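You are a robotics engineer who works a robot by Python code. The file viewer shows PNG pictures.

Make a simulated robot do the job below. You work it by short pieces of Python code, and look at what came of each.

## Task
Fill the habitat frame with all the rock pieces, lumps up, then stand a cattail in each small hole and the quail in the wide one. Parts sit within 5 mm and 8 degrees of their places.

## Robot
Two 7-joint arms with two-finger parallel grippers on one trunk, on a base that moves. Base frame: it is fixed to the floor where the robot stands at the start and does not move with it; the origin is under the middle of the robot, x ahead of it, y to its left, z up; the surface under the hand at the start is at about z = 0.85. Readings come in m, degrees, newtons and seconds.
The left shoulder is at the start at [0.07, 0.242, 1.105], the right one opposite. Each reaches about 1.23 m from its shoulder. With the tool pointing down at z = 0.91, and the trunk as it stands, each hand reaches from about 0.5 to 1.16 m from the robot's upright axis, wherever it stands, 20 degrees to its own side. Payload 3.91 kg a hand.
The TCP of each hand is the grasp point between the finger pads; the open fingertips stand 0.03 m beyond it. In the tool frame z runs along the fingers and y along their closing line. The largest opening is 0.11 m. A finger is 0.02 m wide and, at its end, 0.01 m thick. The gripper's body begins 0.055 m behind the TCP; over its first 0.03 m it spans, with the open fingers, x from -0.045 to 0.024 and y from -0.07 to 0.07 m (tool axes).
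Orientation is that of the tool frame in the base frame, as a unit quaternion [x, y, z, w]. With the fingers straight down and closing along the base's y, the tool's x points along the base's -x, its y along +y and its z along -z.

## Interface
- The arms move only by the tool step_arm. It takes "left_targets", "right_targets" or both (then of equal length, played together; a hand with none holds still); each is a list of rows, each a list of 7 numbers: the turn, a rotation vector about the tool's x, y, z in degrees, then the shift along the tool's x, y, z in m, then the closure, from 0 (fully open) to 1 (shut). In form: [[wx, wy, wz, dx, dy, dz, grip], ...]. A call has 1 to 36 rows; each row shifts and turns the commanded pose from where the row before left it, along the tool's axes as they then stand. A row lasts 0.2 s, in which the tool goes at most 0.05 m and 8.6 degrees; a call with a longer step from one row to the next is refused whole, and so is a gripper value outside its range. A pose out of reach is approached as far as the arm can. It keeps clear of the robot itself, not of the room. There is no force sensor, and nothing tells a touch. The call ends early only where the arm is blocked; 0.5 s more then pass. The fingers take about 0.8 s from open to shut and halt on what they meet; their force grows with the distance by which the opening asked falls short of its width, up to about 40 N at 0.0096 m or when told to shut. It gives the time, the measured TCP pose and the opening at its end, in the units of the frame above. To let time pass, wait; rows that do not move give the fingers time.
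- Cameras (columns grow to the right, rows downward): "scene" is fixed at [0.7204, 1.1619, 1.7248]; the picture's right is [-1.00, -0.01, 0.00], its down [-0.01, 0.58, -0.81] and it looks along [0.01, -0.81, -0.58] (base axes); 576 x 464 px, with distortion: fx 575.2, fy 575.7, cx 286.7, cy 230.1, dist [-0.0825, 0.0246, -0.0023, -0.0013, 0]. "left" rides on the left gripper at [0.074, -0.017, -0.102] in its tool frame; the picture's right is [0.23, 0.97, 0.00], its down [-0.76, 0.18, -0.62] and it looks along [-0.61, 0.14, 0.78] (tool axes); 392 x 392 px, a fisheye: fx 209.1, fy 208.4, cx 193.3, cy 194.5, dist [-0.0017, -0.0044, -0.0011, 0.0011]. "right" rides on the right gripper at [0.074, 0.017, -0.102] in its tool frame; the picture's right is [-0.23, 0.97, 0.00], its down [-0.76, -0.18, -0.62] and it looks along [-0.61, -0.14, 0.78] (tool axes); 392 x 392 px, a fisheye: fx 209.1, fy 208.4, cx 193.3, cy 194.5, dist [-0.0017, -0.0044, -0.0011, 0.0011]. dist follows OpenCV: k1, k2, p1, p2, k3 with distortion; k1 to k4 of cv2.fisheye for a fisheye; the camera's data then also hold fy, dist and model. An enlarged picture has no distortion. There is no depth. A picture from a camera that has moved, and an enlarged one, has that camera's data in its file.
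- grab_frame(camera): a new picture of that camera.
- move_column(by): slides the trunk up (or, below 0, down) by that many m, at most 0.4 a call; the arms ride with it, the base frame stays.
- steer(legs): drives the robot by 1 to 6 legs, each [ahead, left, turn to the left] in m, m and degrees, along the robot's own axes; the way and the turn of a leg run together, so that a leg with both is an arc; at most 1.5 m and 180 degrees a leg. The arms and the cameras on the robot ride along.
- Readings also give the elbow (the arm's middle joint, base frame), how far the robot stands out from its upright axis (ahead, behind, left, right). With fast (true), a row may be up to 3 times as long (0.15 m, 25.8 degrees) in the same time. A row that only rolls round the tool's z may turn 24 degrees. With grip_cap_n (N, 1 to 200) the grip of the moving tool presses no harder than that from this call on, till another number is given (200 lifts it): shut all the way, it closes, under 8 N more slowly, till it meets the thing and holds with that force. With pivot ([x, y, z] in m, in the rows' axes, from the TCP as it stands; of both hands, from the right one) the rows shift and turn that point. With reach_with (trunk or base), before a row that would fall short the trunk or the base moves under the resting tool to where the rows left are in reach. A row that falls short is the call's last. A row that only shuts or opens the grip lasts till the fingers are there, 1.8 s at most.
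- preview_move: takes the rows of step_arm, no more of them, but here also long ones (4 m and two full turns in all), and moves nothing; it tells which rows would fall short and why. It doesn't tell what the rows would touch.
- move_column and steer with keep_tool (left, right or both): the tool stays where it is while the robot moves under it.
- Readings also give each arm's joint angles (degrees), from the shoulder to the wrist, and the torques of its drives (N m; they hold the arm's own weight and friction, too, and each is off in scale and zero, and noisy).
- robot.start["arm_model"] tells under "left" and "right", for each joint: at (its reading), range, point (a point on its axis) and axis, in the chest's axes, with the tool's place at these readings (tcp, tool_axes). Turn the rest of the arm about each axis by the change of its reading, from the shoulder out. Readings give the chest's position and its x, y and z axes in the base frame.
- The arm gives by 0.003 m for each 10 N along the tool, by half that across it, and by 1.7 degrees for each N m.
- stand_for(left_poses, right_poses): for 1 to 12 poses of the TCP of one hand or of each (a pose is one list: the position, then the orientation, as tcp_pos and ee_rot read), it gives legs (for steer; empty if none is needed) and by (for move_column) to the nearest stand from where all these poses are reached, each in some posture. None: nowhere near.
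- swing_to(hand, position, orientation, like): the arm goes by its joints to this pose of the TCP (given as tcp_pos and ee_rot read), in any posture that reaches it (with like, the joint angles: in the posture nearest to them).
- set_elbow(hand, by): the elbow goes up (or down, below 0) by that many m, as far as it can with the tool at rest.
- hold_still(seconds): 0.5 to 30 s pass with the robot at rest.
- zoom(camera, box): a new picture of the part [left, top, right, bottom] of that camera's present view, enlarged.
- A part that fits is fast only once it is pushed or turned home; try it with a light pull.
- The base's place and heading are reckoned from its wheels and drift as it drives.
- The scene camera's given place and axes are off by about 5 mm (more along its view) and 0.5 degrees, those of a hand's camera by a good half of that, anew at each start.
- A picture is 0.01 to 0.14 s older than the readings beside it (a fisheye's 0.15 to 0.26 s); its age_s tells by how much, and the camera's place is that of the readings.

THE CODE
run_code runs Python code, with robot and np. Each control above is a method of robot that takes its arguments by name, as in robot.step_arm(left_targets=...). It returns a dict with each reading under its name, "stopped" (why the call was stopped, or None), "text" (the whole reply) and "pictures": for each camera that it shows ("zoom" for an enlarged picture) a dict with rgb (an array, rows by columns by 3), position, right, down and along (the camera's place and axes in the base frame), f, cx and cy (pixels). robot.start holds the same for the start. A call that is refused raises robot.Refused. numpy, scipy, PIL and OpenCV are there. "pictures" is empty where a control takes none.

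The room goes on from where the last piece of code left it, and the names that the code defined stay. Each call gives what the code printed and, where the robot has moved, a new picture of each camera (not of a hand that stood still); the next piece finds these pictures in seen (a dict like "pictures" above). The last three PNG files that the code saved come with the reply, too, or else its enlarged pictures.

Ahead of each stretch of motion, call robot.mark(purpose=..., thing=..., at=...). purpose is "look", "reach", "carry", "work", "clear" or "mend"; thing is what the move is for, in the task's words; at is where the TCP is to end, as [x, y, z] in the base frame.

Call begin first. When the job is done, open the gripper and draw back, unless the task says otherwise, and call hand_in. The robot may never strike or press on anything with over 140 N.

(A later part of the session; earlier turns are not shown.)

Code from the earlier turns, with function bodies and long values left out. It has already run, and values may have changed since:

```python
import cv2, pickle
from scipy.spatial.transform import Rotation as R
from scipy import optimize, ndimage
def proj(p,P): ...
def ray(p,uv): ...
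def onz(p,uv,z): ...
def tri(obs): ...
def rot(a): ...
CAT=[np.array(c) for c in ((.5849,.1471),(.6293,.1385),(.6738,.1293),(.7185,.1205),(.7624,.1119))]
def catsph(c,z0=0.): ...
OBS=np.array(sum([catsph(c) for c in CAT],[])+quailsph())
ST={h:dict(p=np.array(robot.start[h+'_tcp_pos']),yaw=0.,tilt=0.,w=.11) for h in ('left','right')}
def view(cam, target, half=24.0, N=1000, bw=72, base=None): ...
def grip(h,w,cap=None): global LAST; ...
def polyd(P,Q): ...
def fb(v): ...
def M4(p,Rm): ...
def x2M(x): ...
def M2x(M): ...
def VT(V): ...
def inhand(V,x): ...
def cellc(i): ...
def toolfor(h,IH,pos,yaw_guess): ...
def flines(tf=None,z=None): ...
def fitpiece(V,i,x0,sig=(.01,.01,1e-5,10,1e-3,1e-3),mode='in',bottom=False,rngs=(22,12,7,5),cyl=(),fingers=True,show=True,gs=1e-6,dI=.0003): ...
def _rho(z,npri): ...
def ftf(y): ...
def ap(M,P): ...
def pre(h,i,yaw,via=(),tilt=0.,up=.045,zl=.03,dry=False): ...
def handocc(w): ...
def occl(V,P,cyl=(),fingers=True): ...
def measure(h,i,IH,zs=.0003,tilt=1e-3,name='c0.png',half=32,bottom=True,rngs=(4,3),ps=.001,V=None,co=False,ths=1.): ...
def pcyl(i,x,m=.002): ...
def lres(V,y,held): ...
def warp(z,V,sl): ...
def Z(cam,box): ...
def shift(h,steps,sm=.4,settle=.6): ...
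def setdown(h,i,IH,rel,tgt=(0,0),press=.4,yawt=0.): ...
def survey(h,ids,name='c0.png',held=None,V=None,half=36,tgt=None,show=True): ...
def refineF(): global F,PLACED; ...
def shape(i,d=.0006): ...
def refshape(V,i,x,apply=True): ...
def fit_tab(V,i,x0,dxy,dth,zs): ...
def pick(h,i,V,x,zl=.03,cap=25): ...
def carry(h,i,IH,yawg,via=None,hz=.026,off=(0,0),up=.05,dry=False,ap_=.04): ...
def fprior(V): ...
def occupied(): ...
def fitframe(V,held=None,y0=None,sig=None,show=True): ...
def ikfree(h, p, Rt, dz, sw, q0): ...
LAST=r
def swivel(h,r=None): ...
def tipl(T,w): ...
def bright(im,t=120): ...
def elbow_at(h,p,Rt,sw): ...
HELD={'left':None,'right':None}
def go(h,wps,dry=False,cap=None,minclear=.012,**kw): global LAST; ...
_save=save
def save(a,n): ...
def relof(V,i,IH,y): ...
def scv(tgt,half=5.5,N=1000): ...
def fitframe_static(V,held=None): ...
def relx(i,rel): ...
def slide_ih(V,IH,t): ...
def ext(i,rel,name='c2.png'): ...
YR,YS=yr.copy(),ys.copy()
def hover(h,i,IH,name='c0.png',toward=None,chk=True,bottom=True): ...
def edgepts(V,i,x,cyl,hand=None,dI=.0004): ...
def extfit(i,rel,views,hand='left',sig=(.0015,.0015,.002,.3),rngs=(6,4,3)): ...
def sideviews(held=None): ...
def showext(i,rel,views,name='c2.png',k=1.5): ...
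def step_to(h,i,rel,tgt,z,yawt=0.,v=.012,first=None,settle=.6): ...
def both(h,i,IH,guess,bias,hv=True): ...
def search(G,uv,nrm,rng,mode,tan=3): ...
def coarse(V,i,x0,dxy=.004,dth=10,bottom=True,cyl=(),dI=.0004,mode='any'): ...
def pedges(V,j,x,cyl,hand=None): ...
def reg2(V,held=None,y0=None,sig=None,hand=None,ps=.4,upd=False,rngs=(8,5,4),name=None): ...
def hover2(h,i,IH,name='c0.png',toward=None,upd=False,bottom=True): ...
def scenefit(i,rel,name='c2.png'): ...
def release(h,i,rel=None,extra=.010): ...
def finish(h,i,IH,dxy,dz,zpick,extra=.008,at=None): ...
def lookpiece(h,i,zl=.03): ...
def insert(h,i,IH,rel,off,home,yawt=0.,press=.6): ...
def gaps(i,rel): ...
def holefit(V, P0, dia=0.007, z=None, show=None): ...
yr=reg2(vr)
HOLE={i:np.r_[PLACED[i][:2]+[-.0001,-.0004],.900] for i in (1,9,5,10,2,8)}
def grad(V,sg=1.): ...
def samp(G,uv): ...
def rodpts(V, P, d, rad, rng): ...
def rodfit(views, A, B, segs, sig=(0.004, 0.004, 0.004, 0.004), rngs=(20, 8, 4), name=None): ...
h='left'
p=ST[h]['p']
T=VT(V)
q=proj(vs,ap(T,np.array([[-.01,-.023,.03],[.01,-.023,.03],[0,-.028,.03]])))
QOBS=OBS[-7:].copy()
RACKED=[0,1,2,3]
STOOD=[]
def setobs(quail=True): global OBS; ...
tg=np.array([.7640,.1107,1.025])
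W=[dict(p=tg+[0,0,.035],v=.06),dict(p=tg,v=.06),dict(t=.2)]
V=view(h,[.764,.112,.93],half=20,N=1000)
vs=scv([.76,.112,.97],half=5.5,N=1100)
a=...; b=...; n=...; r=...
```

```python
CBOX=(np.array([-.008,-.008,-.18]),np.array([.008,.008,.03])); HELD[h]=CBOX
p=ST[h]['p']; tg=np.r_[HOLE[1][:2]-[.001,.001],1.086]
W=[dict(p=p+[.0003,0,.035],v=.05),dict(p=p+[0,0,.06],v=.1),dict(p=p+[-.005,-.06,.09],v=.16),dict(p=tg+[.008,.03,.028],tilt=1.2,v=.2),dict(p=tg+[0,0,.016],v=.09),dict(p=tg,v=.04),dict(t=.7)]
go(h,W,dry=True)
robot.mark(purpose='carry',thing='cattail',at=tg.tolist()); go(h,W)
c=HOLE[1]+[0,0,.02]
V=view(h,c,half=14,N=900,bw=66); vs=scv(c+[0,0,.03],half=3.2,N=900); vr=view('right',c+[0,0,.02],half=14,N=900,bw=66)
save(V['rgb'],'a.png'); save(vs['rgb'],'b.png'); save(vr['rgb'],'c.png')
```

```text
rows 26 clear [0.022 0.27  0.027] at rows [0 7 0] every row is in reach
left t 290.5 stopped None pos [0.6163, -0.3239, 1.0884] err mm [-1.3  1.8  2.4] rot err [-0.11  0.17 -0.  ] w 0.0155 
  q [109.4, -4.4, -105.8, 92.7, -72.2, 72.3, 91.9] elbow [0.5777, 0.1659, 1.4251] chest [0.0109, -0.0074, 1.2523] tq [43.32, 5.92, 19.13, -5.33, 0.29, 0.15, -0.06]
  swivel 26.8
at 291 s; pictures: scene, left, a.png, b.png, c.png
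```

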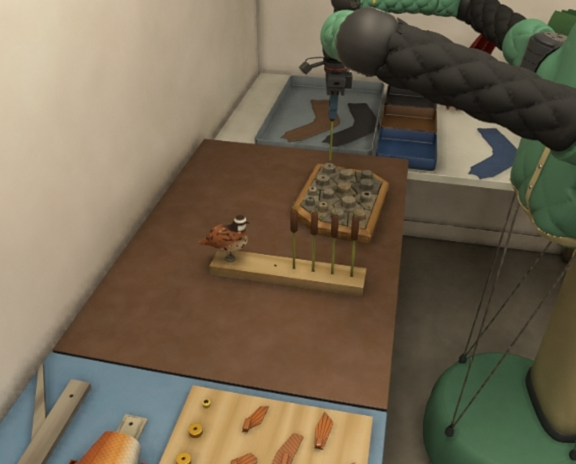

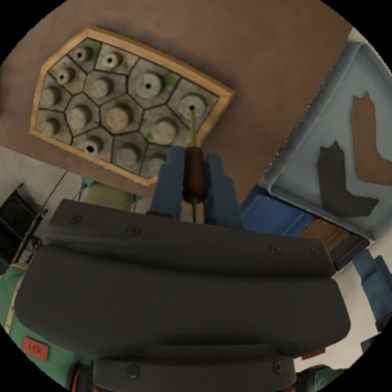

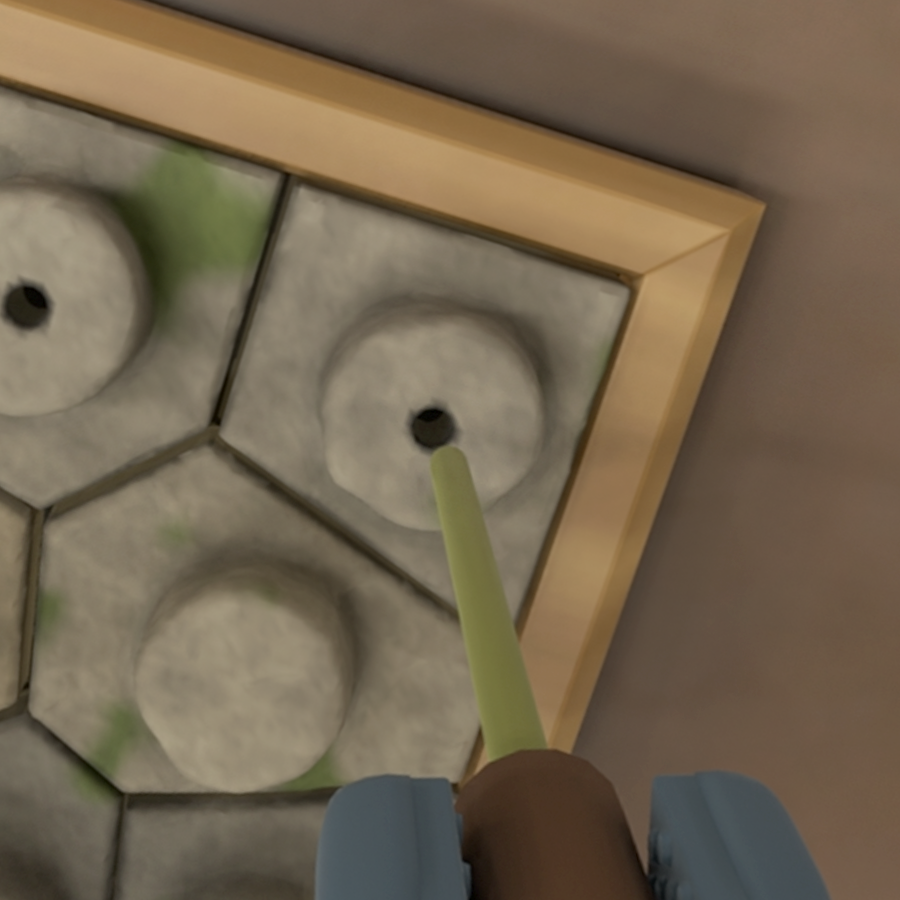

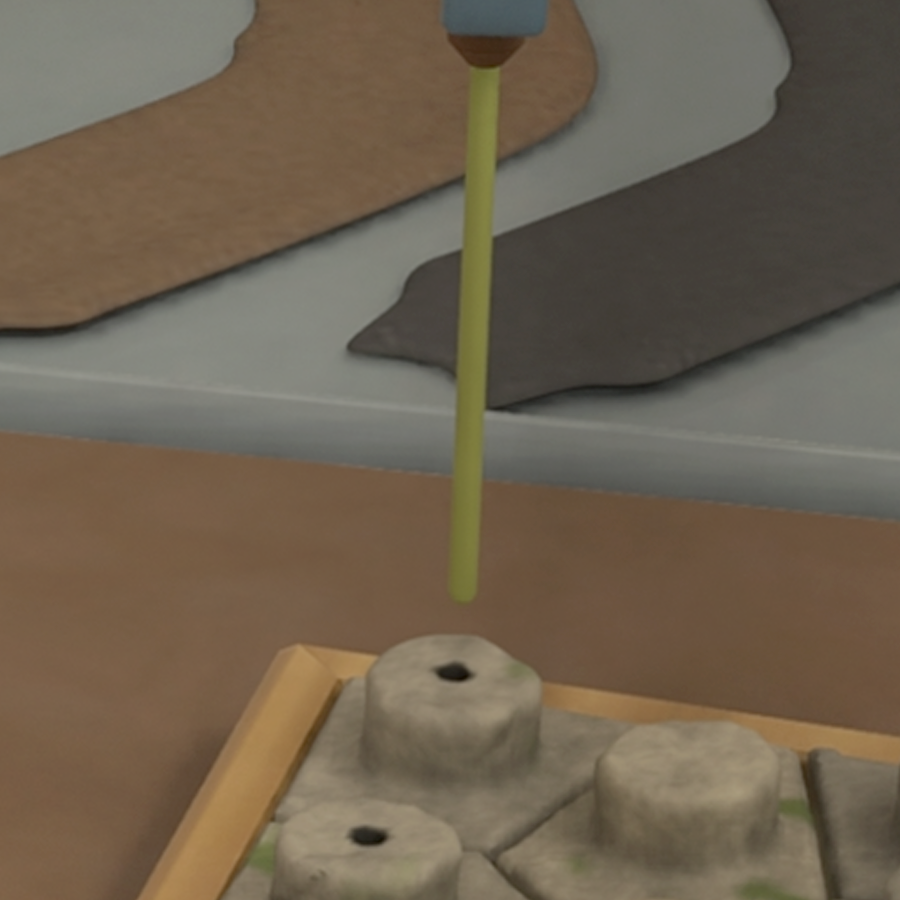

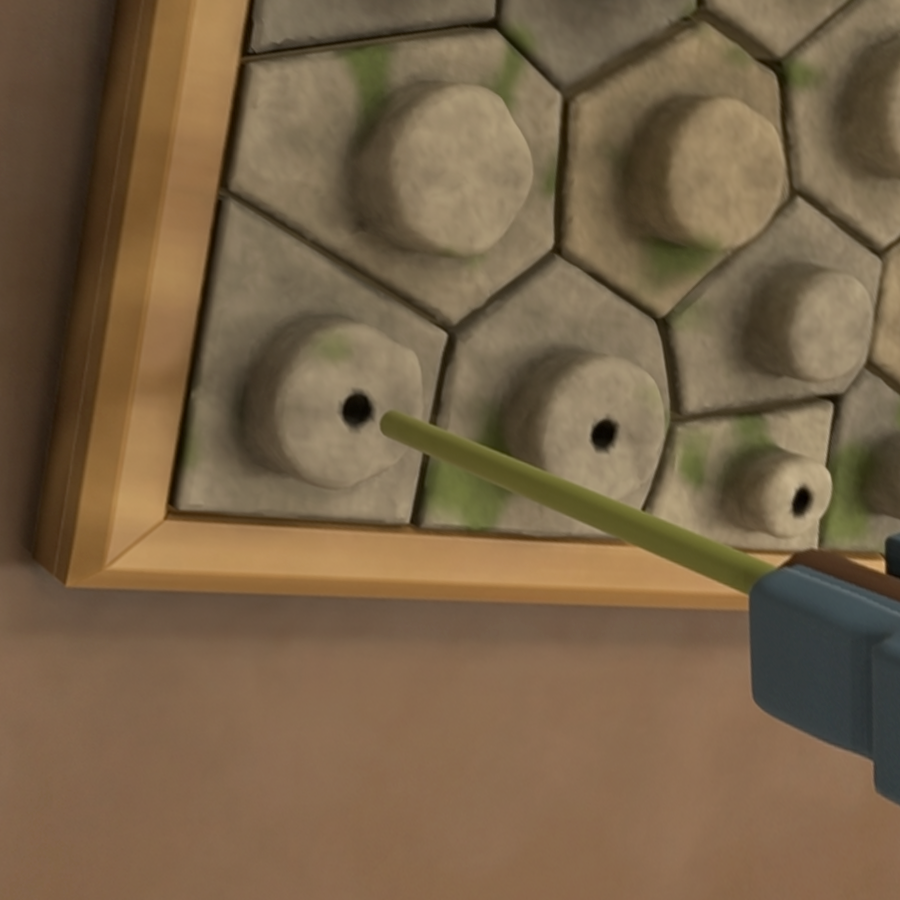

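```python
def anchor(V,P,uv):
    # turn the view a little so that point P falls on pixel uv
    a=ray(V,uv)[0]; b=P-V['position']; b/=np.linalg.norm(b); Rm=R.from_rotvec(np.cross(a,b)).as_matrix(); W=dict(V)
    for k in ('right','down','along'): W[k]=Rm@V[k]
    return W
def rodend(V,E,d,rad=.003,rng=.008):
    # height offset along d of a flat rod end, from its outline
    if 'G' not in V: V['G']=grad(V)
    w=E-V['position']; w/=np.linalg.norm(w); e=np.cross(d,w); e/=np.linalg.norm(e); f=np.cross(d,e); uv0=proj(V,E); t=uv0-proj(V,E+d*.001); t/=np.linalg.norm(t)
    if (proj(V,E+f*.001)-uv0)@t<0: f=-f
    an=np.radians([-30,-15,0,15,30]); Q=rad*(np.cos(an)[:,None]*f+np.sin(an)[:,None]*e); s=np.arange(-rng,rng,.0001)
    uv=proj(V,E+s[:,None,None]*d+Q[None]); D=np.linalg.norm((samp(V['G'],uv+t*1.2)-samp(V['G'],uv-t*1.2)).mean(1),axis=-1); return s[D.argmax()],D.max()
def stemrel(i,zend,g=(0,0),cams=('left','scene','right'),name='a.png',anch=None,ref=None):
    c=HOLE[i]; vw=[]; sg=[]; info=[]
    for cam in cams:
        V_={'left':lambda:view('left',c+[0,0,.02],half=12,N=800,bw=66),'scene':lambda:scv(c+[0,0,.04],half=2.9,N=820),'right':lambda:view('right',c+[0,0,.02],half=12,N=800,bw=66)}[cam]()
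        j=(ref or {}).get(cam,i); M=ftf({'scene':YS,'right':yr,'left':np.r_[-.001,.0005,-.003,0,0,0]}[cam]); V_['position']=V_['position']-(ap(M,c[None])[0]-c)
        q,dm,sd=holefit(V_,HOLE[j],.0075); info.append((cam,np.round((q-HOLE[j])[:2]*1000,1).tolist(),round(dm*1000,1),round(sd,2)))
        V_=anchor(V_,HOLE[j],proj(V_,q)); vw.append(V_); sg.append([(max(zend,.9)+.005,zend+(.085 if cam=='left' else .1),.003)])
    A=np.r_[c[:2]+np.array(g)/1000,.9]; B=np.r_[c[:2]+np.array(g)/1000,1.0]
    a,b,n,r=rodfit(vw,A,B,sg,sig=(.005,)*4,rngs=(24,8,4)); d=(b-a)/np.linalg.norm(b-a); E=a+d*(zend-.9)/d[2]
    ends={V_['cam']:round((zend-.9+rodend(V_,E,d)[0])*1000,1) for V_ in vw}
    ims=[]
    for V_ in vw:
        im=V_['rgb'].copy(); Ez=a+d*ends['scene']/1000; an=np.linspace(0,2*np.pi,24); cr=np.c_[np.cos(an),np.sin(an),0*an]
        u=proj(V_,c+[0,0,.008]); sc=2.5 if V_['cam']!='left' else 2; im=cv2.resize(cv2.getRectSubPix(im,(int(500/sc),int(600/sc)),(float(u[0]),float(u[1]))),None,fx=sc,fy=sc,interpolation=cv2.INTER_CUBIC)
        for col,P in (((255,0,255),Ez+cr*.003),((0,255,0),c+cr*.0038),((255,0,255),a+d*np.arange(0,.05,.002)[:,None])):
            for q in (proj(V_,P)-u)*sc+[249.5,299.5]: cv2.circle(im,(int(q[0]*16),int(q[1]*16)),14,col,-1,cv2.LINE_AA,4)
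        ims.append(im)
    save(np.hstack(ims),name)
    off=(a-c)[:2]*1000; lean=np.degrees(d[:2]); Eo=(a+d*ends['scene']/1000-c)*1000
    print(info); print('axis at hole mm',np.round(off,2),'lean deg',np.round(lean,2),'end',np.round(Eo,2),ends,n,r); return Eo,lean,vw
Eo,lean,vw=stemrel(1,.918,g=(-2,0))
```

```text
[('left', [-1.1, 0.8], np.float64(7.5), 0.24), ('scene', [-0.2, -0.1], np.float64(7.7), 0.34), ('right', [0.6, -0.1], np.float64(7.7), 0.3)]
axis at hole mm [-1.35 -1.46] lean deg [0.19 0.24] end [-1.29 -1.38 17.5 ] {'left': np.float64(17.8), 'scene': np.float64(17.5), 'right': np.float64(13.3)} [41, 48, 48] 0.25
at 291 s; pictures: a.png
```

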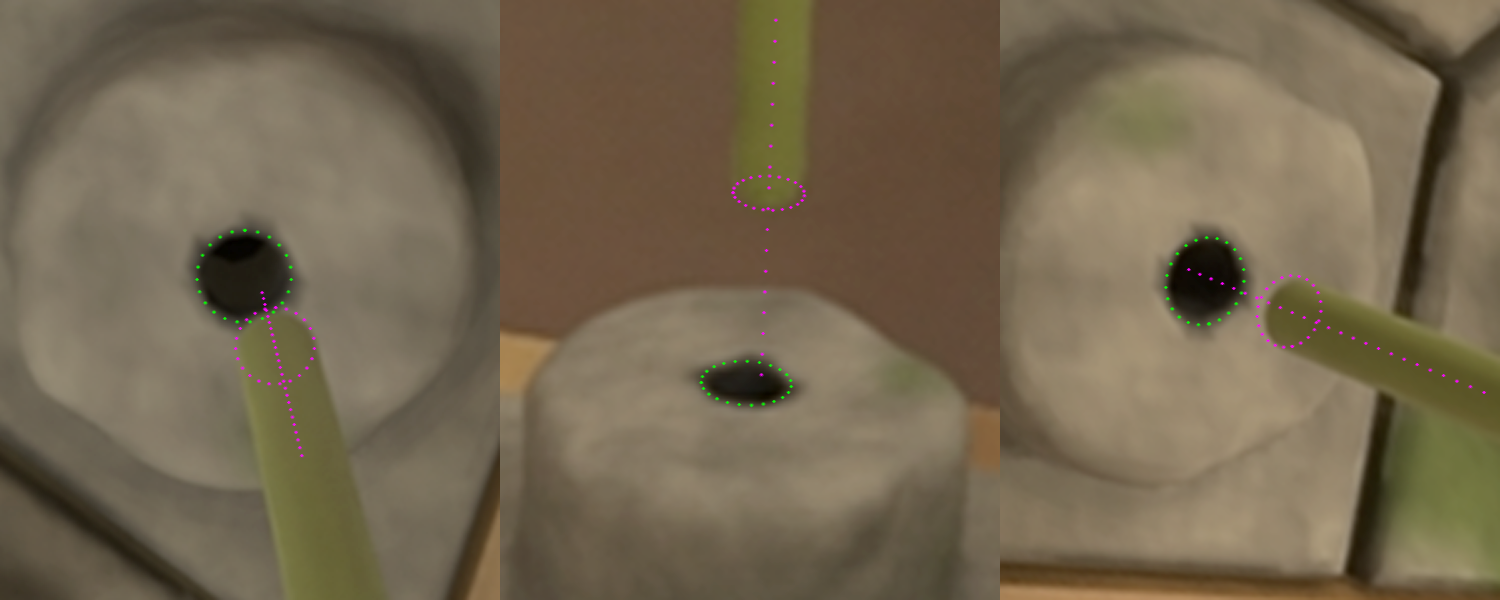

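```python
shift(h,[(1.3,1.4,-8,0,.02),(1.3,1.4,-15.3,0,.015)],settle=.4)
Eo,lean,vw=stemrel(1,.9025,g=(0,0))
```

```text
left t 292.4 stopped None pos [0.6199, -0.3221, 1.0709] err mm [1.  2.2 0.2] rot err [-0.11  0.05 -0.  ] w 0.0155 
  q [108.5, -4.5, -106.7, 92.6, -73.1, 71.5, 92.0] elbow [0.5822, 0.1627, 1.4139] chest [0.011, -0.0074, 1.2523] tq [42.76, 5.68, 19.21, -5.04, 0.41, 0.16, -0.12]
  swivel 26.5
[('left', [-0.3, 0.7], np.float64(8.3), 0.74), ('scene', [-0.1, -0.3], np.float64(8.0), 0.81), ('right', [1.0, 0.2], np.float64(8.4), 0.64)]
axis at hole mm [ 1.01 -0.02] lean deg [0.16 0.28] end [ 1.01 -0.02 -0.2 ] {'left': np.float64(-0.2), 'scene': np.float64(-0.2), 'right': np.float64(-2.3)} [40, 48, 48] 0.25
at 292 s; pictures: scene, left, a.png
```

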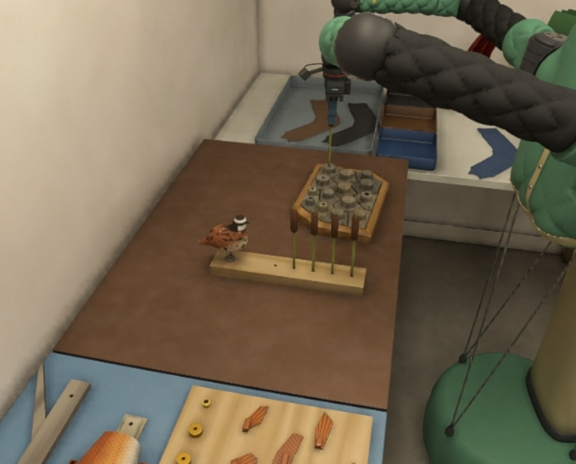

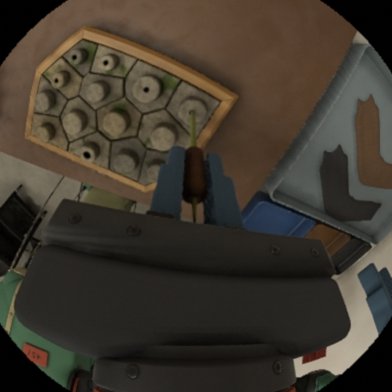

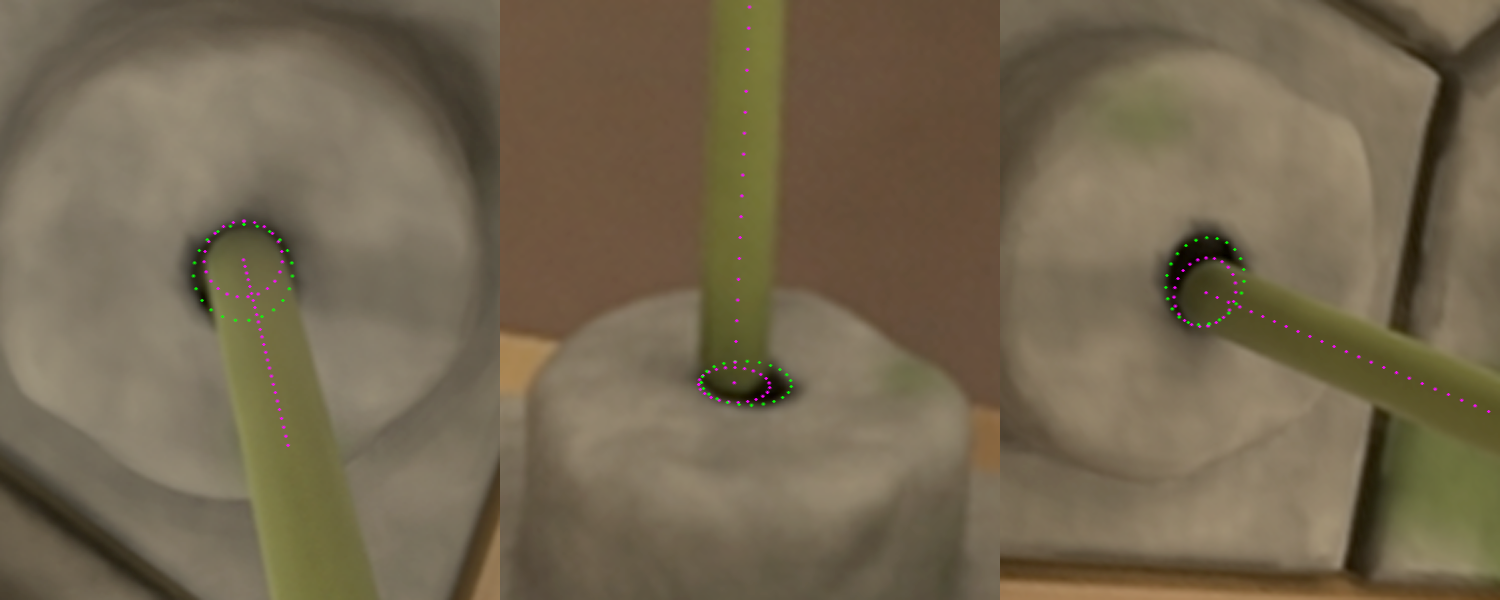

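```python
shift(h,[(-.8,0,0,0,.003),(-.8,0,-7,0,.009)],settle=.2)
def stemin(i,name='a.png'):
    # where the stem's end and the head's lower end stand in the hand and against the hole
    c=HOLE[i]; V=view('left',c+[0,0,.04],half=14,N=800,bw=66); vs=scv(c+[0,0,.06],half=3.2,N=800); vr=view('right',c+[0,0,.03],half=14,N=800,bw=66)
    save(np.hstack([V['rgb'][100:,150:650],vs['rgb'][100:,150:650],vr['rgb'][50:750,150:650]]),name); return V,vs,vr
V,vs,vr=stemin(1)
def headz(vs,xy,z0):
    # height of the head's lower cone (where the stem meets it) in the scene view
    z=np.arange(z0-.012,z0+.012,.0001); G=grad(vs); uv=proj(vs,np.c_[np.full(len(z),xy[0]),np.full(len(z),xy[1]+.003),z]); I=samp(G,uv)[:,1]; return z[np.abs(ndimage.gaussian_filter1d(I,3,order=1)).argmax()]
print('head bottom before',headz(vw[1],HOLE[1],1.021),'now',headz(vs,HOLE[1],1.014))
```

```text
left t 294.3 stopped None pos [0.6185, -0.3237, 1.0641] err mm [0.4 0.6 0.4] rot err [0.11 0.4  0.  ] w 0.0155 
  q [108.1, -4.8, -107.0, 92.5, -73.4, 71.3, 92.1] elbow [0.5823, 0.1605, 1.4111] chest [0.0109, -0.0074, 1.2523] tq [43.1, 5.66, 20.04, -4.94, 0.32, -0.21, -0.04]
  swivel 26.7
head bottom before 1.0317999999999974 now 1.0249999999999975
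at 294 s; pictures: scene, left, a.png
```

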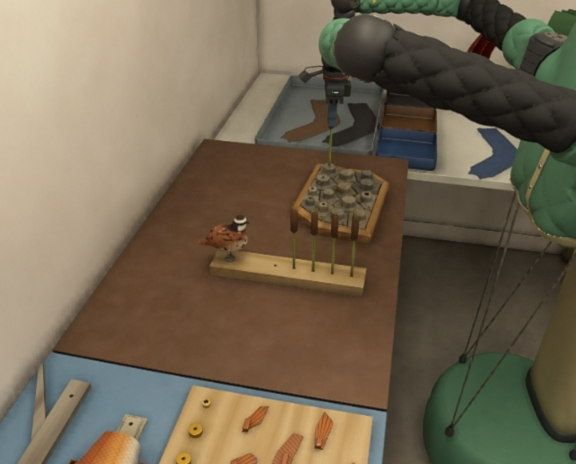

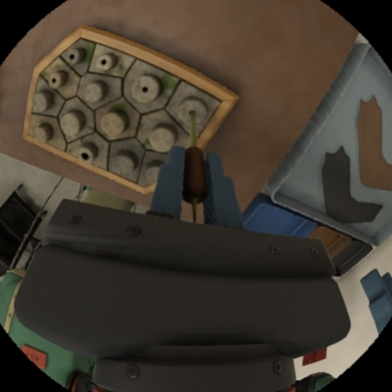

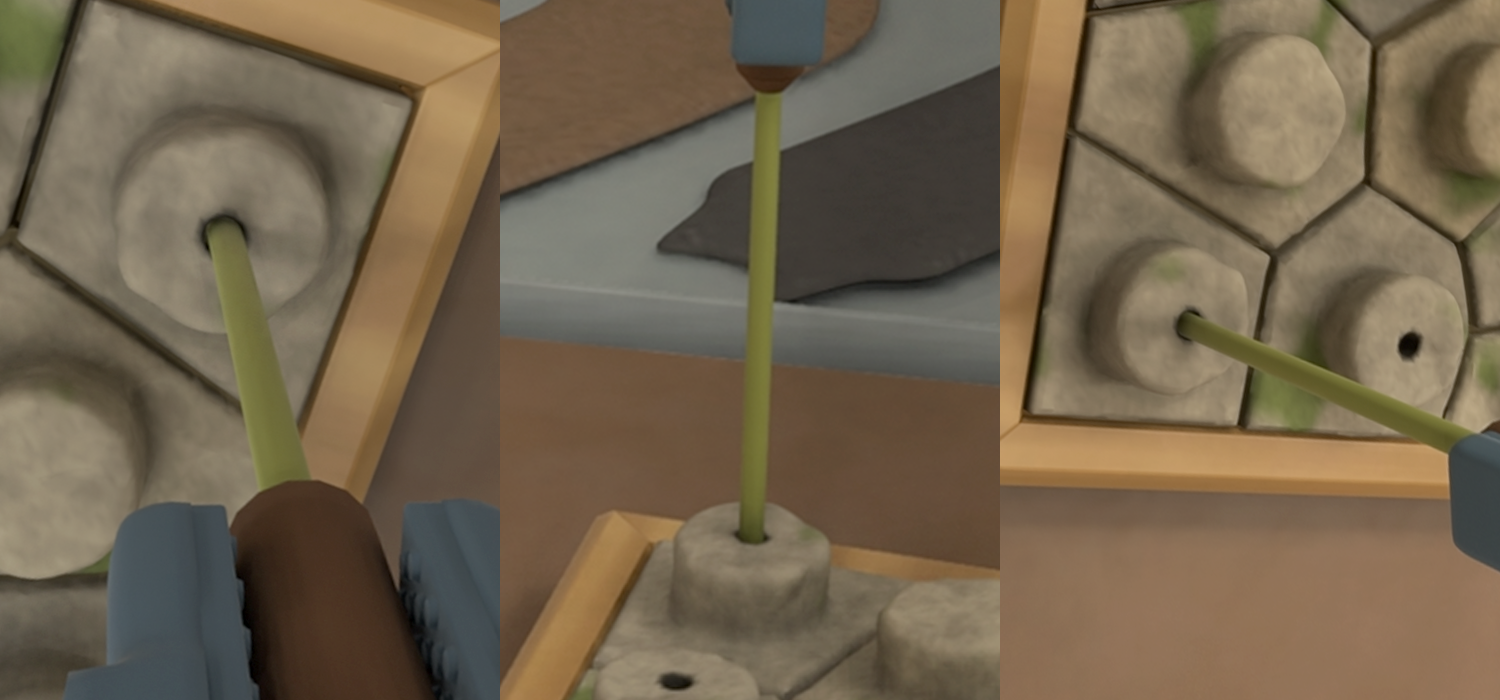

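```python
def headz(vs,xy,zt):
    # heights of the fingertip's edge and of the head's lower end in the scene view (TCP height zt)
    G=grad(vs); out=[]
    for y,z0,sg in ((.003,zt-.0485,1),(.018,zt-.0305,-1)):
        z=np.arange(z0-.005,z0+.006,.0001); uv=proj(vs,np.c_[np.full(len(z),xy[0]),np.full(len(z),xy[1]+y),z]); I=samp(G,uv)[:,1]; out.append(z[(-sg*ndimage.gaussian_filter1d(I,3,order=1)).argmax()])
    return np.round([*out,out[1]-out[0]],4)
print('before',headz(vs,HOLE[1],1.064))
robot.mark(purpose='work',thing='cattail',at=(ST[h]['p']-[0,0,.015]).tolist())
shift(h,[(0,0,-10,0,.02),(0,0,-15,0,.01)],settle=.2)
V,vs,vr=stemin(1); print('now',headz(vs,HOLE[1],1.049))
```

```text
before [1.0183 1.0322 0.0139]
left t 296.0 stopped None pos [0.6173, -0.3238, 1.0524] err mm [-0.8  0.5  3.7] rot err [-0.23  0.05 -0.  ] w 0.0155 
  q [107.4, -4.8, -107.7, 92.8, -74.2, 70.4, 92.5] elbow [0.5879, 0.1626, 1.4031] chest [0.0106, -0.0071, 1.2524] tq [39.46, 4.11, 15.62, -2.74, 0.38, 0.01, -0.07]
  swivel 26.0
now [1.0055 1.0192 0.0137]
at 296 s; pictures: scene, left, a.png
```

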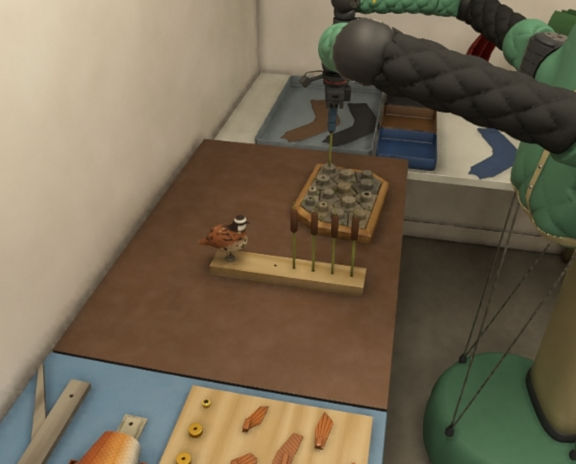

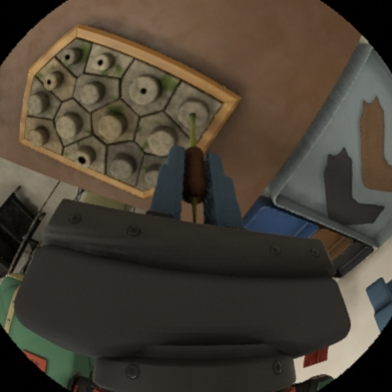

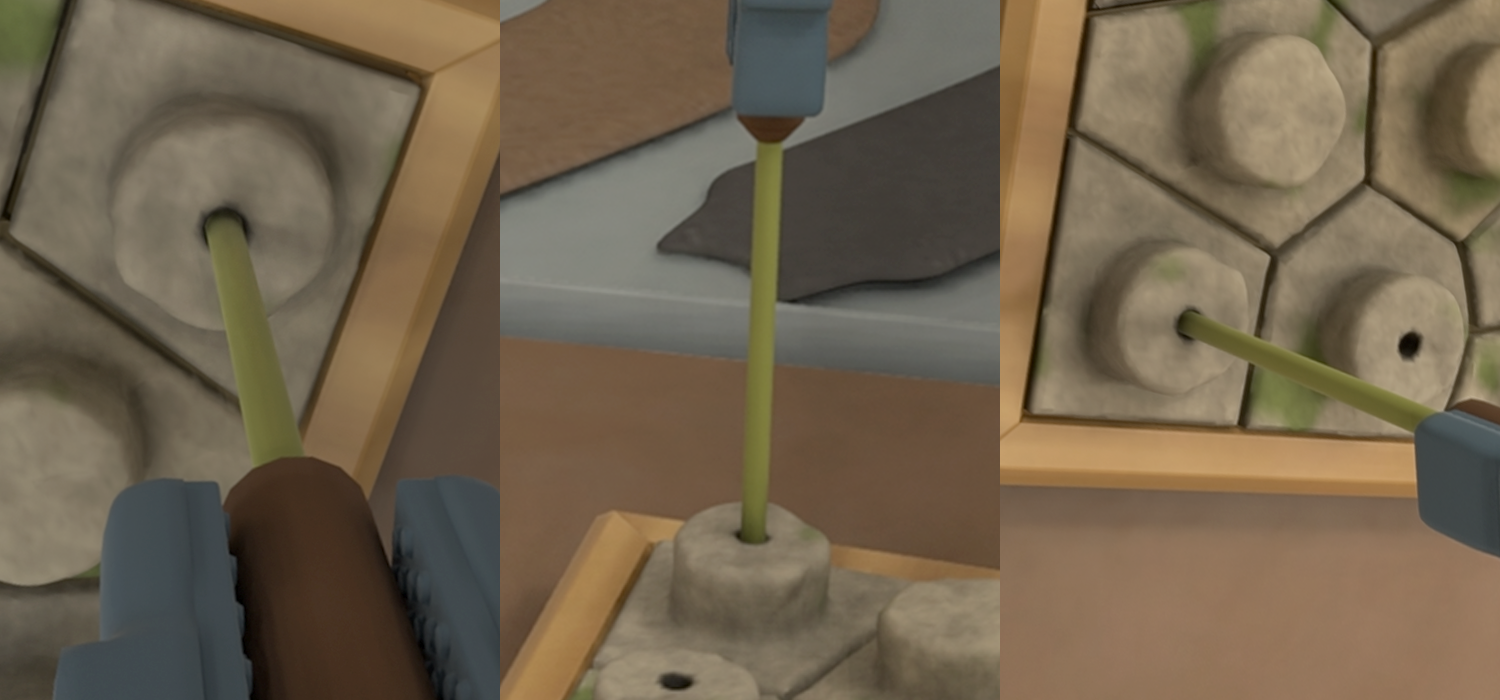

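```python
ims=[]
for i in (9,5,8):
    V=view('left',HOLE[i],half=3.2,N=500,bw=66); q,dm,sd=holefit(V,HOLE[i]-[0,0,.003],.0075 if i!=8 else .014); im=V['rgb'].copy(); im=(255*(im/255.)**.55).astype(np.uint8)
    an=np.linspace(0,2*np.pi,30); cr=np.c_[np.cos(an),np.sin(an),0*an]*(.0037 if i!=8 else .0068)
    for col,dz in (((0,255,0),0),((255,0,255),.02)):
        for u in proj(V,q+cr-[0,0,dz]): cv2.circle(im,(int(u[0]*16),int(u[1]*16)),16,col,-1,cv2.LINE_AA,4)
    ims.append(im); print(i,round(dm*1000,2))
_save(np.hstack(ims),'a.png')
```

```text
9 7.61
5 7.4
8 13.9
at 296 s; pictures: a.png
```

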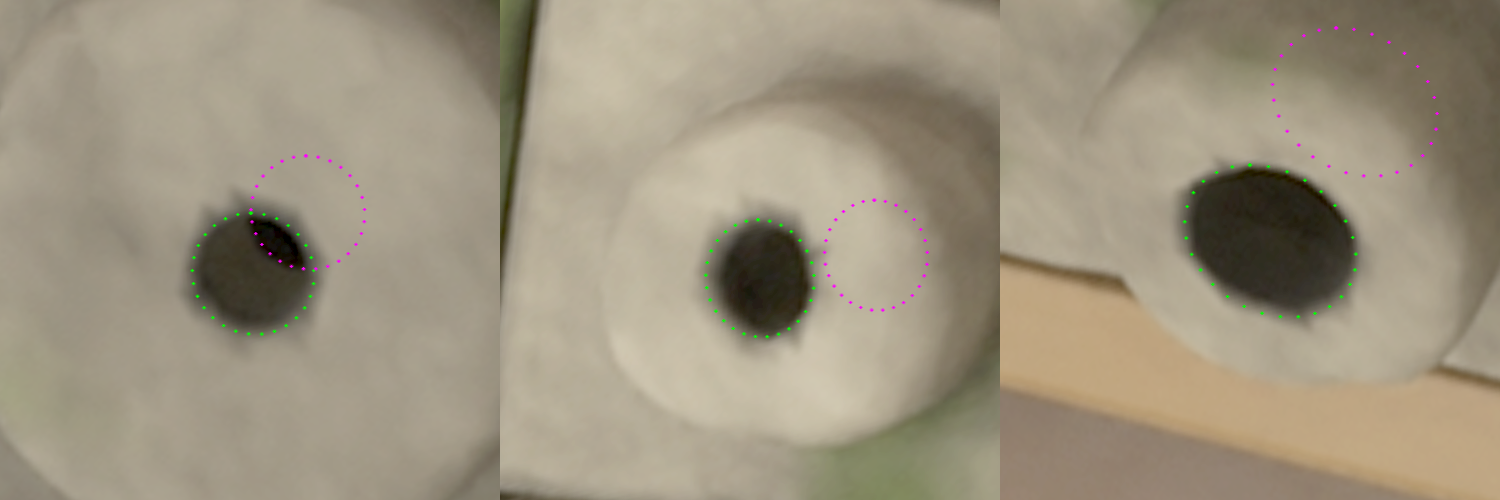

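```python
def catlook(k):
    c=CAT[k]; vs=scv([c[0],c[1],.96],half=4.5,N=900)
    a,b,n,r=rodfit([vs],np.r_[c[:2],.875],np.r_[c[0]+.002,c[1],1.01],[[(.88,.972,.003),(.986,1.03,.008)]],sig=(.004,.0003,.004,.0003)); print('scene',np.round(a,4),np.round((b-a)*1000,1),n,r)
    assert abs(a[0]-c[0])<.0015 and n[0]>45 and r<.6; return a,b
def catreach(k,i):
    # let go of the cattail in hole i and go down around the head of racked cattail k
    a,b=catlook(k); p=ST[h]['p']; tg=np.array([b[0]-.001,CAT[k][1]-.0015,1.025])
    robot.mark(purpose='clear',thing='cattail',at=(p+[0,0,.085]).tolist()); grip(h,.042); HELD[h]=None
    W=[dict(p=p+[0,0,.04],v=.1),dict(p=p+[0,0,.095],v=.16),dict(p=[*(p[:2]*.8+tg[:2]*.2),1.15],v=.2),dict(p=tg+[0,-.03,.105],tilt=0,yaw=180,w=.038,v=.22),dict(p=tg+[0,0,.08],v=.14),dict(p=tg+[0,0,.02],v=.1),dict(p=tg,v=.05),dict(t=.2)]
    STOOD.append(i); RACKED.remove(k); setobs(); go(h,W,dry=True,minclear=.007)
    robot.mark(purpose='reach',thing='cattail',at=tg.tolist()); go(h,W)
    return catcheck(k)
def catcheck(k,head=False):
    c=CAT[k]; V=view(h,[c[0],c[1],.94],half=20,N=1000); vs=scv([c[0],c[1],.97],half=5.5,N=1100)
    a,b,n,r=rodfit([V,vs],np.r_[c[:2],.875],np.r_[c[0]+.002,c[1],1.01],[[(.88,.95,.003)],[(.88,.972,.003)]],name='a.png'); T=VT(V)
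    print('foot',np.round(a,4),'lean mm',np.round((b-a)*1000,1),n,r,'foot by hand cam - tcp',np.round((onz(V,rodpts(V,np.array([a+[0,0,.006]]),np.array([0,0,1.]),np.array([.003]),20)[0],.881)[0]-T[:3,3])*1000,1)); return a,b
a,b=catreach(3,1)
```

```text
scene [0.7181 0.1205 0.875 ] [  1.7  -0.  135. ] [69] 0.02
left t 297.0 stopped None pos [0.6173, -0.323, 1.0494] err mm [-0.8  1.3  0.7] rot err [-0.11  0.28 -0.  ] w 0.0425 
  q [107.3, -4.8, -107.8, 92.9, -74.3, 70.3, 92.5] elbow [0.5879, 0.1626, 1.4031] chest [0.0109, -0.0073, 1.2522] tq [43.12, 5.77, 18.85, -4.77, 0.31, 0.18, -0.08]
rows 24 clear [0.012 0.316 1.   ] at rows [ 0 14  0] every row is in reach
left t 302.1 stopped None pos [0.7158, 0.1208, 1.0253] err mm [-3.   1.8  0.3] rot err [0.23 0.23 0.  ] w 0.0378 
  q [107.3, 38.5, -115.3, 111.3, -82.4, 71.9, 68.5] elbow [0.4967, 0.5507, 1.3692] chest [0.009, -0.0025, 1.2537] tq [41.38, -4.38, 19.48, -1.31, 0.28, 0.14, 0.01]
  swivel 19.6
foot [0.7181 0.1212 0.875 ] lean mm [  1.6   2.4 135. ] [35, 46] 0.24 foot by hand cam - tcp [   2.4    1.1 -144.4]
at 302 s; pictures: scene, left, a.png
```

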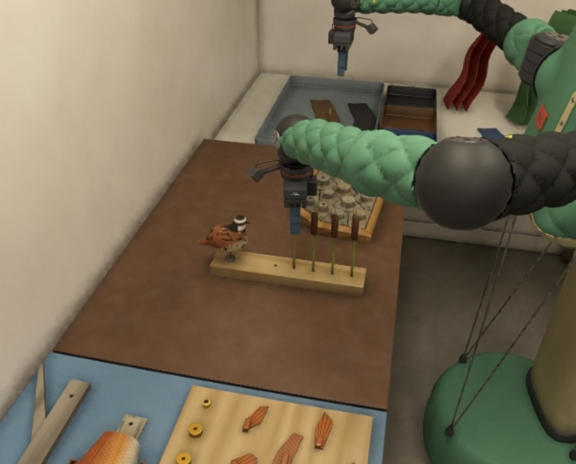

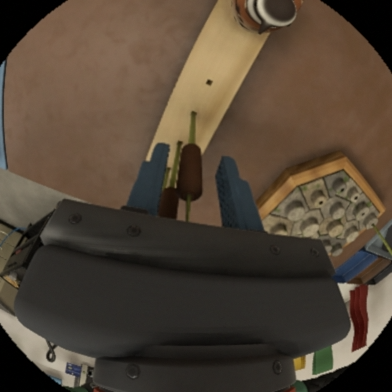

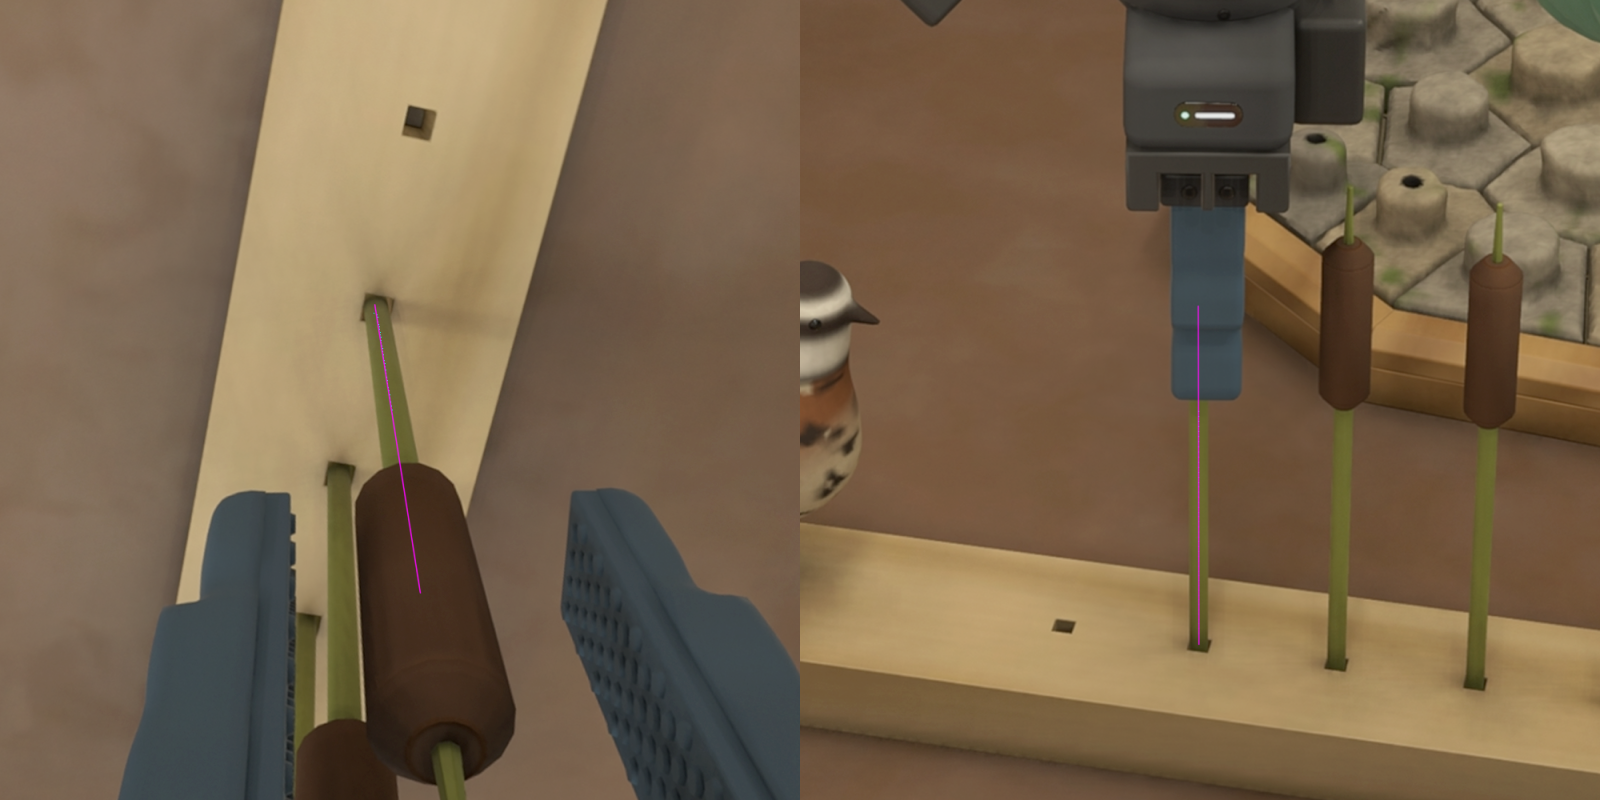

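```python
def fingerx(vs,xy,zt,w):
    # x of the near finger's centre in the scene view
    G=grad(vs); x=np.arange(xy[0]-.018,xy[0]+.018,.0001); out=[]
    for dz in (.018,.022,.026):
        uv=proj(vs,np.c_[x,np.full(len(x),xy[1]+w/2+.008),np.full(len(x),zt-dz)]); D=ndimage.gaussian_filter1d(samp(G,uv)[:,1],3,order=1); out.append((x[D.argmax()]+x[D.argmin()])/2)
    return float(np.median(out))
def catcarry(k,i,yaw=180,bias=(0,.0005),via=None):
    grip(h,0.,cap=8); assert .013<LAST[h+'_width']<.018; HELD[h]=CBOX
    c=CAT[k]; vs=scv([c[0],c[1],.97],half=4.5,N=900); p=ST[h]['p']
    a,b,n,r=rodfit([vs],np.r_[c[:2],.875],np.r_[c[0]+.002,c[1],1.01],[[(.88,.972,.003)]],sig=(.004,.0003,.004,.0003)); lean=np.degrees((b[0]-a[0])/.135)
    off=b[0]-fingerx(vs,b,p[2],.016); print('lean',round(lean,2),'off mm',round(off*1000,2)); assert abs(off)<.005 and abs(lean)<2.5
    tg=np.r_[HOLE[i][:2]+bias-rot(np.radians(yaw-180))@[off,0],1.078]; u=(p-tg)*[1,1,0]; u/=np.linalg.norm(u)
    W=[dict(p=p+[0,0,.028],v=.05),dict(p=p+[0,0,.055],v=.1),dict(p=p+[0,-.05,.08],v=.16)]+(via or [])+[dict(p=tg+u*.025+[0,0,.022],tilt=lean,yaw=yaw,v=.2),dict(p=tg+[0,0,.014],v=.08),dict(p=tg,v=.035),dict(t=.8)]
    go(h,W,dry=True,minclear=.008); robot.mark(purpose='carry',thing='cattail',at=(tg-[0,0,.027]).tolist()); go(h,W)
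catcarry(3,9)
Eo,lean,vw=stemrel(9,.9085,g=(0,0))
```

```text
left t 304.1 stopped None pos [0.7161, 0.1203, 1.0257] err mm [-2.7  1.3  0.7] rot err [ 0.23  0.23 -0.11] w 0.0152 
  q [107.3, 38.5, -115.2, 111.3, -82.4, 72.0, 68.5] elbow [0.4967, 0.5507, 1.3692] chest [0.0091, -0.0025, 1.2537] tq [41.92, -4.77, 19.73, -1.27, 0.35, 0.18, -0.04]
lean 0.53 off mm 2.1
rows 24 clear [0.022 0.312 0.026] at rows [0 7 0] every row is in reach
left t 309.0 stopped None pos [0.6367, -0.2554, 1.0812] err mm [-0.2  1.9  3.2] rot err [ 0.12  0.07 -0.11] w 0.0152 
  q [108.1, 2.6, -106.3, 97.7, -74.4, 72.8, 90.3] elbow [0.5866, 0.2337, 1.4132] chest [0.0105, -0.0059, 1.2545] tq [44.3, 3.54, 19.58, -3.83, 0.28, 0.17, -0.06]
  swivel 24.0
[('left', [-0.9, 0.6], np.float64(8.8), 0.56), ('scene', [0.1, 1.8], np.float64(8.1), 0.22), ('right', [0.2, -0.4], np.float64(8.0), 0.32)]
axis at hole mm [0.1  0.23] lean deg [-0.07  0.19] end [0.09 0.24 3.7 ] {'left': np.float64(8.1), 'scene': np.float64(3.7), 'right': np.float64(6.7)} [40, 48, 47] 0.24
at 309 s; pictures: scene, left, a.png
```

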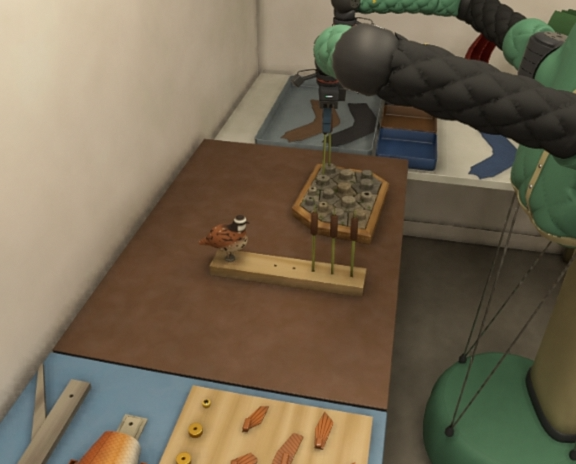

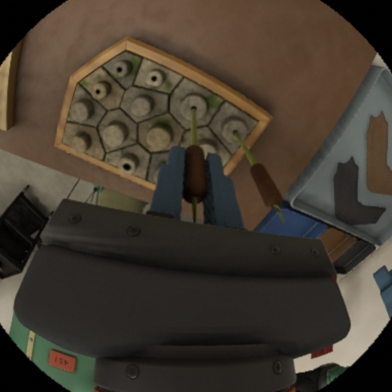

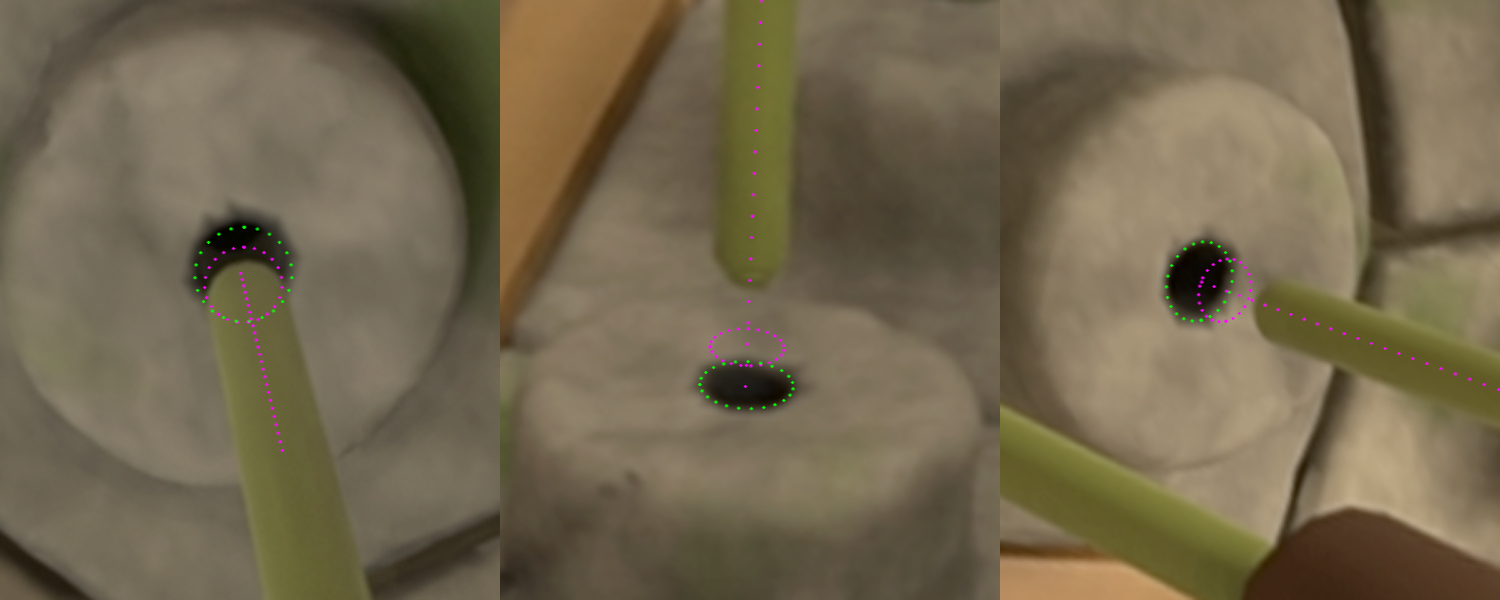

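```python
def hz(i):
    vs=scv(HOLE[i]+[0,0,.11],half=1.6,N=420); return headz(vs,HOLE[i],LAST[h+'_tcp_pos'][2]-.001)
def catinsert(i,dxy,zend=1.0488):
    z=ST[h]['p'][2]; h0=hz(i)
    st=[(*dxy,(1.0735-z)*1000,0,.012)] if z>1.0745 else [(*dxy,0,0,.003)]
    shift(h,st+[(*dxy,(1.0635-z)*1000,0,.012)],settle=0); h1=hz(i); e=LAST[h+'_tcp_pos'][2]-ST[h]['p'][2]; print(h0,h1,round(e*1000,1))
    if not(abs(h1[2]-h0[2])<.0012 and h1[0]<1.0215): stemin(i); raise RuntimeError('check entry')
    robot.mark(purpose='work',thing='cattail',at=[*map(float,ST[h]['p'][:2]),zend]); dz=(zend-ST[h]['p'][2])*1000
    shift(h,[(0,0,dz+5,0,.02),(0,0,dz,0,.01)],settle=.2); h2=hz(i); print('head bottom',h2,'(1.0055 is home)'); stemin(i)
catinsert(9,(0,0))
```

```text
left t 311.4 stopped None pos [0.6368, -0.2574, 1.0658] err mm [-0.1 -0.1  2.3] rot err [ 0.   -0.04 -0.23] w 0.0159 
  q [107.3, 2.2, -106.9, 97.5, -75.3, 72.1, 90.5] elbow [0.5898, 0.2275, 1.406] chest [0.0095, -0.0067, 1.2522] tq [39.97, 3.26, 14.91, -2.05, 0.27, -0.1, -0.02]
  swivel 24.4
[1.034  1.0471 0.0131] [1.0214 1.0348 0.0134] 2.3
left t 313.1 stopped None pos [0.6369, -0.2563, 1.0534] err mm [-0.   1.   4.6] rot err [-0.23 -0.16 -0.  ] w 0.0158 
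  q [106.5, 2.2, -107.5, 97.5, -76.2, 71.2, 90.6] elbow [0.5917, 0.2286, 1.398] chest [0.0093, -0.0067, 1.2523] tq [39.93, 2.82, 13.83, -2.23, 0.44, 0.42, -0.07]
  swivel 24.1
head bottom [1.0064 1.0212 0.0148] (1.0055 is home)
at 313 s; pictures: scene, left, a.png
```

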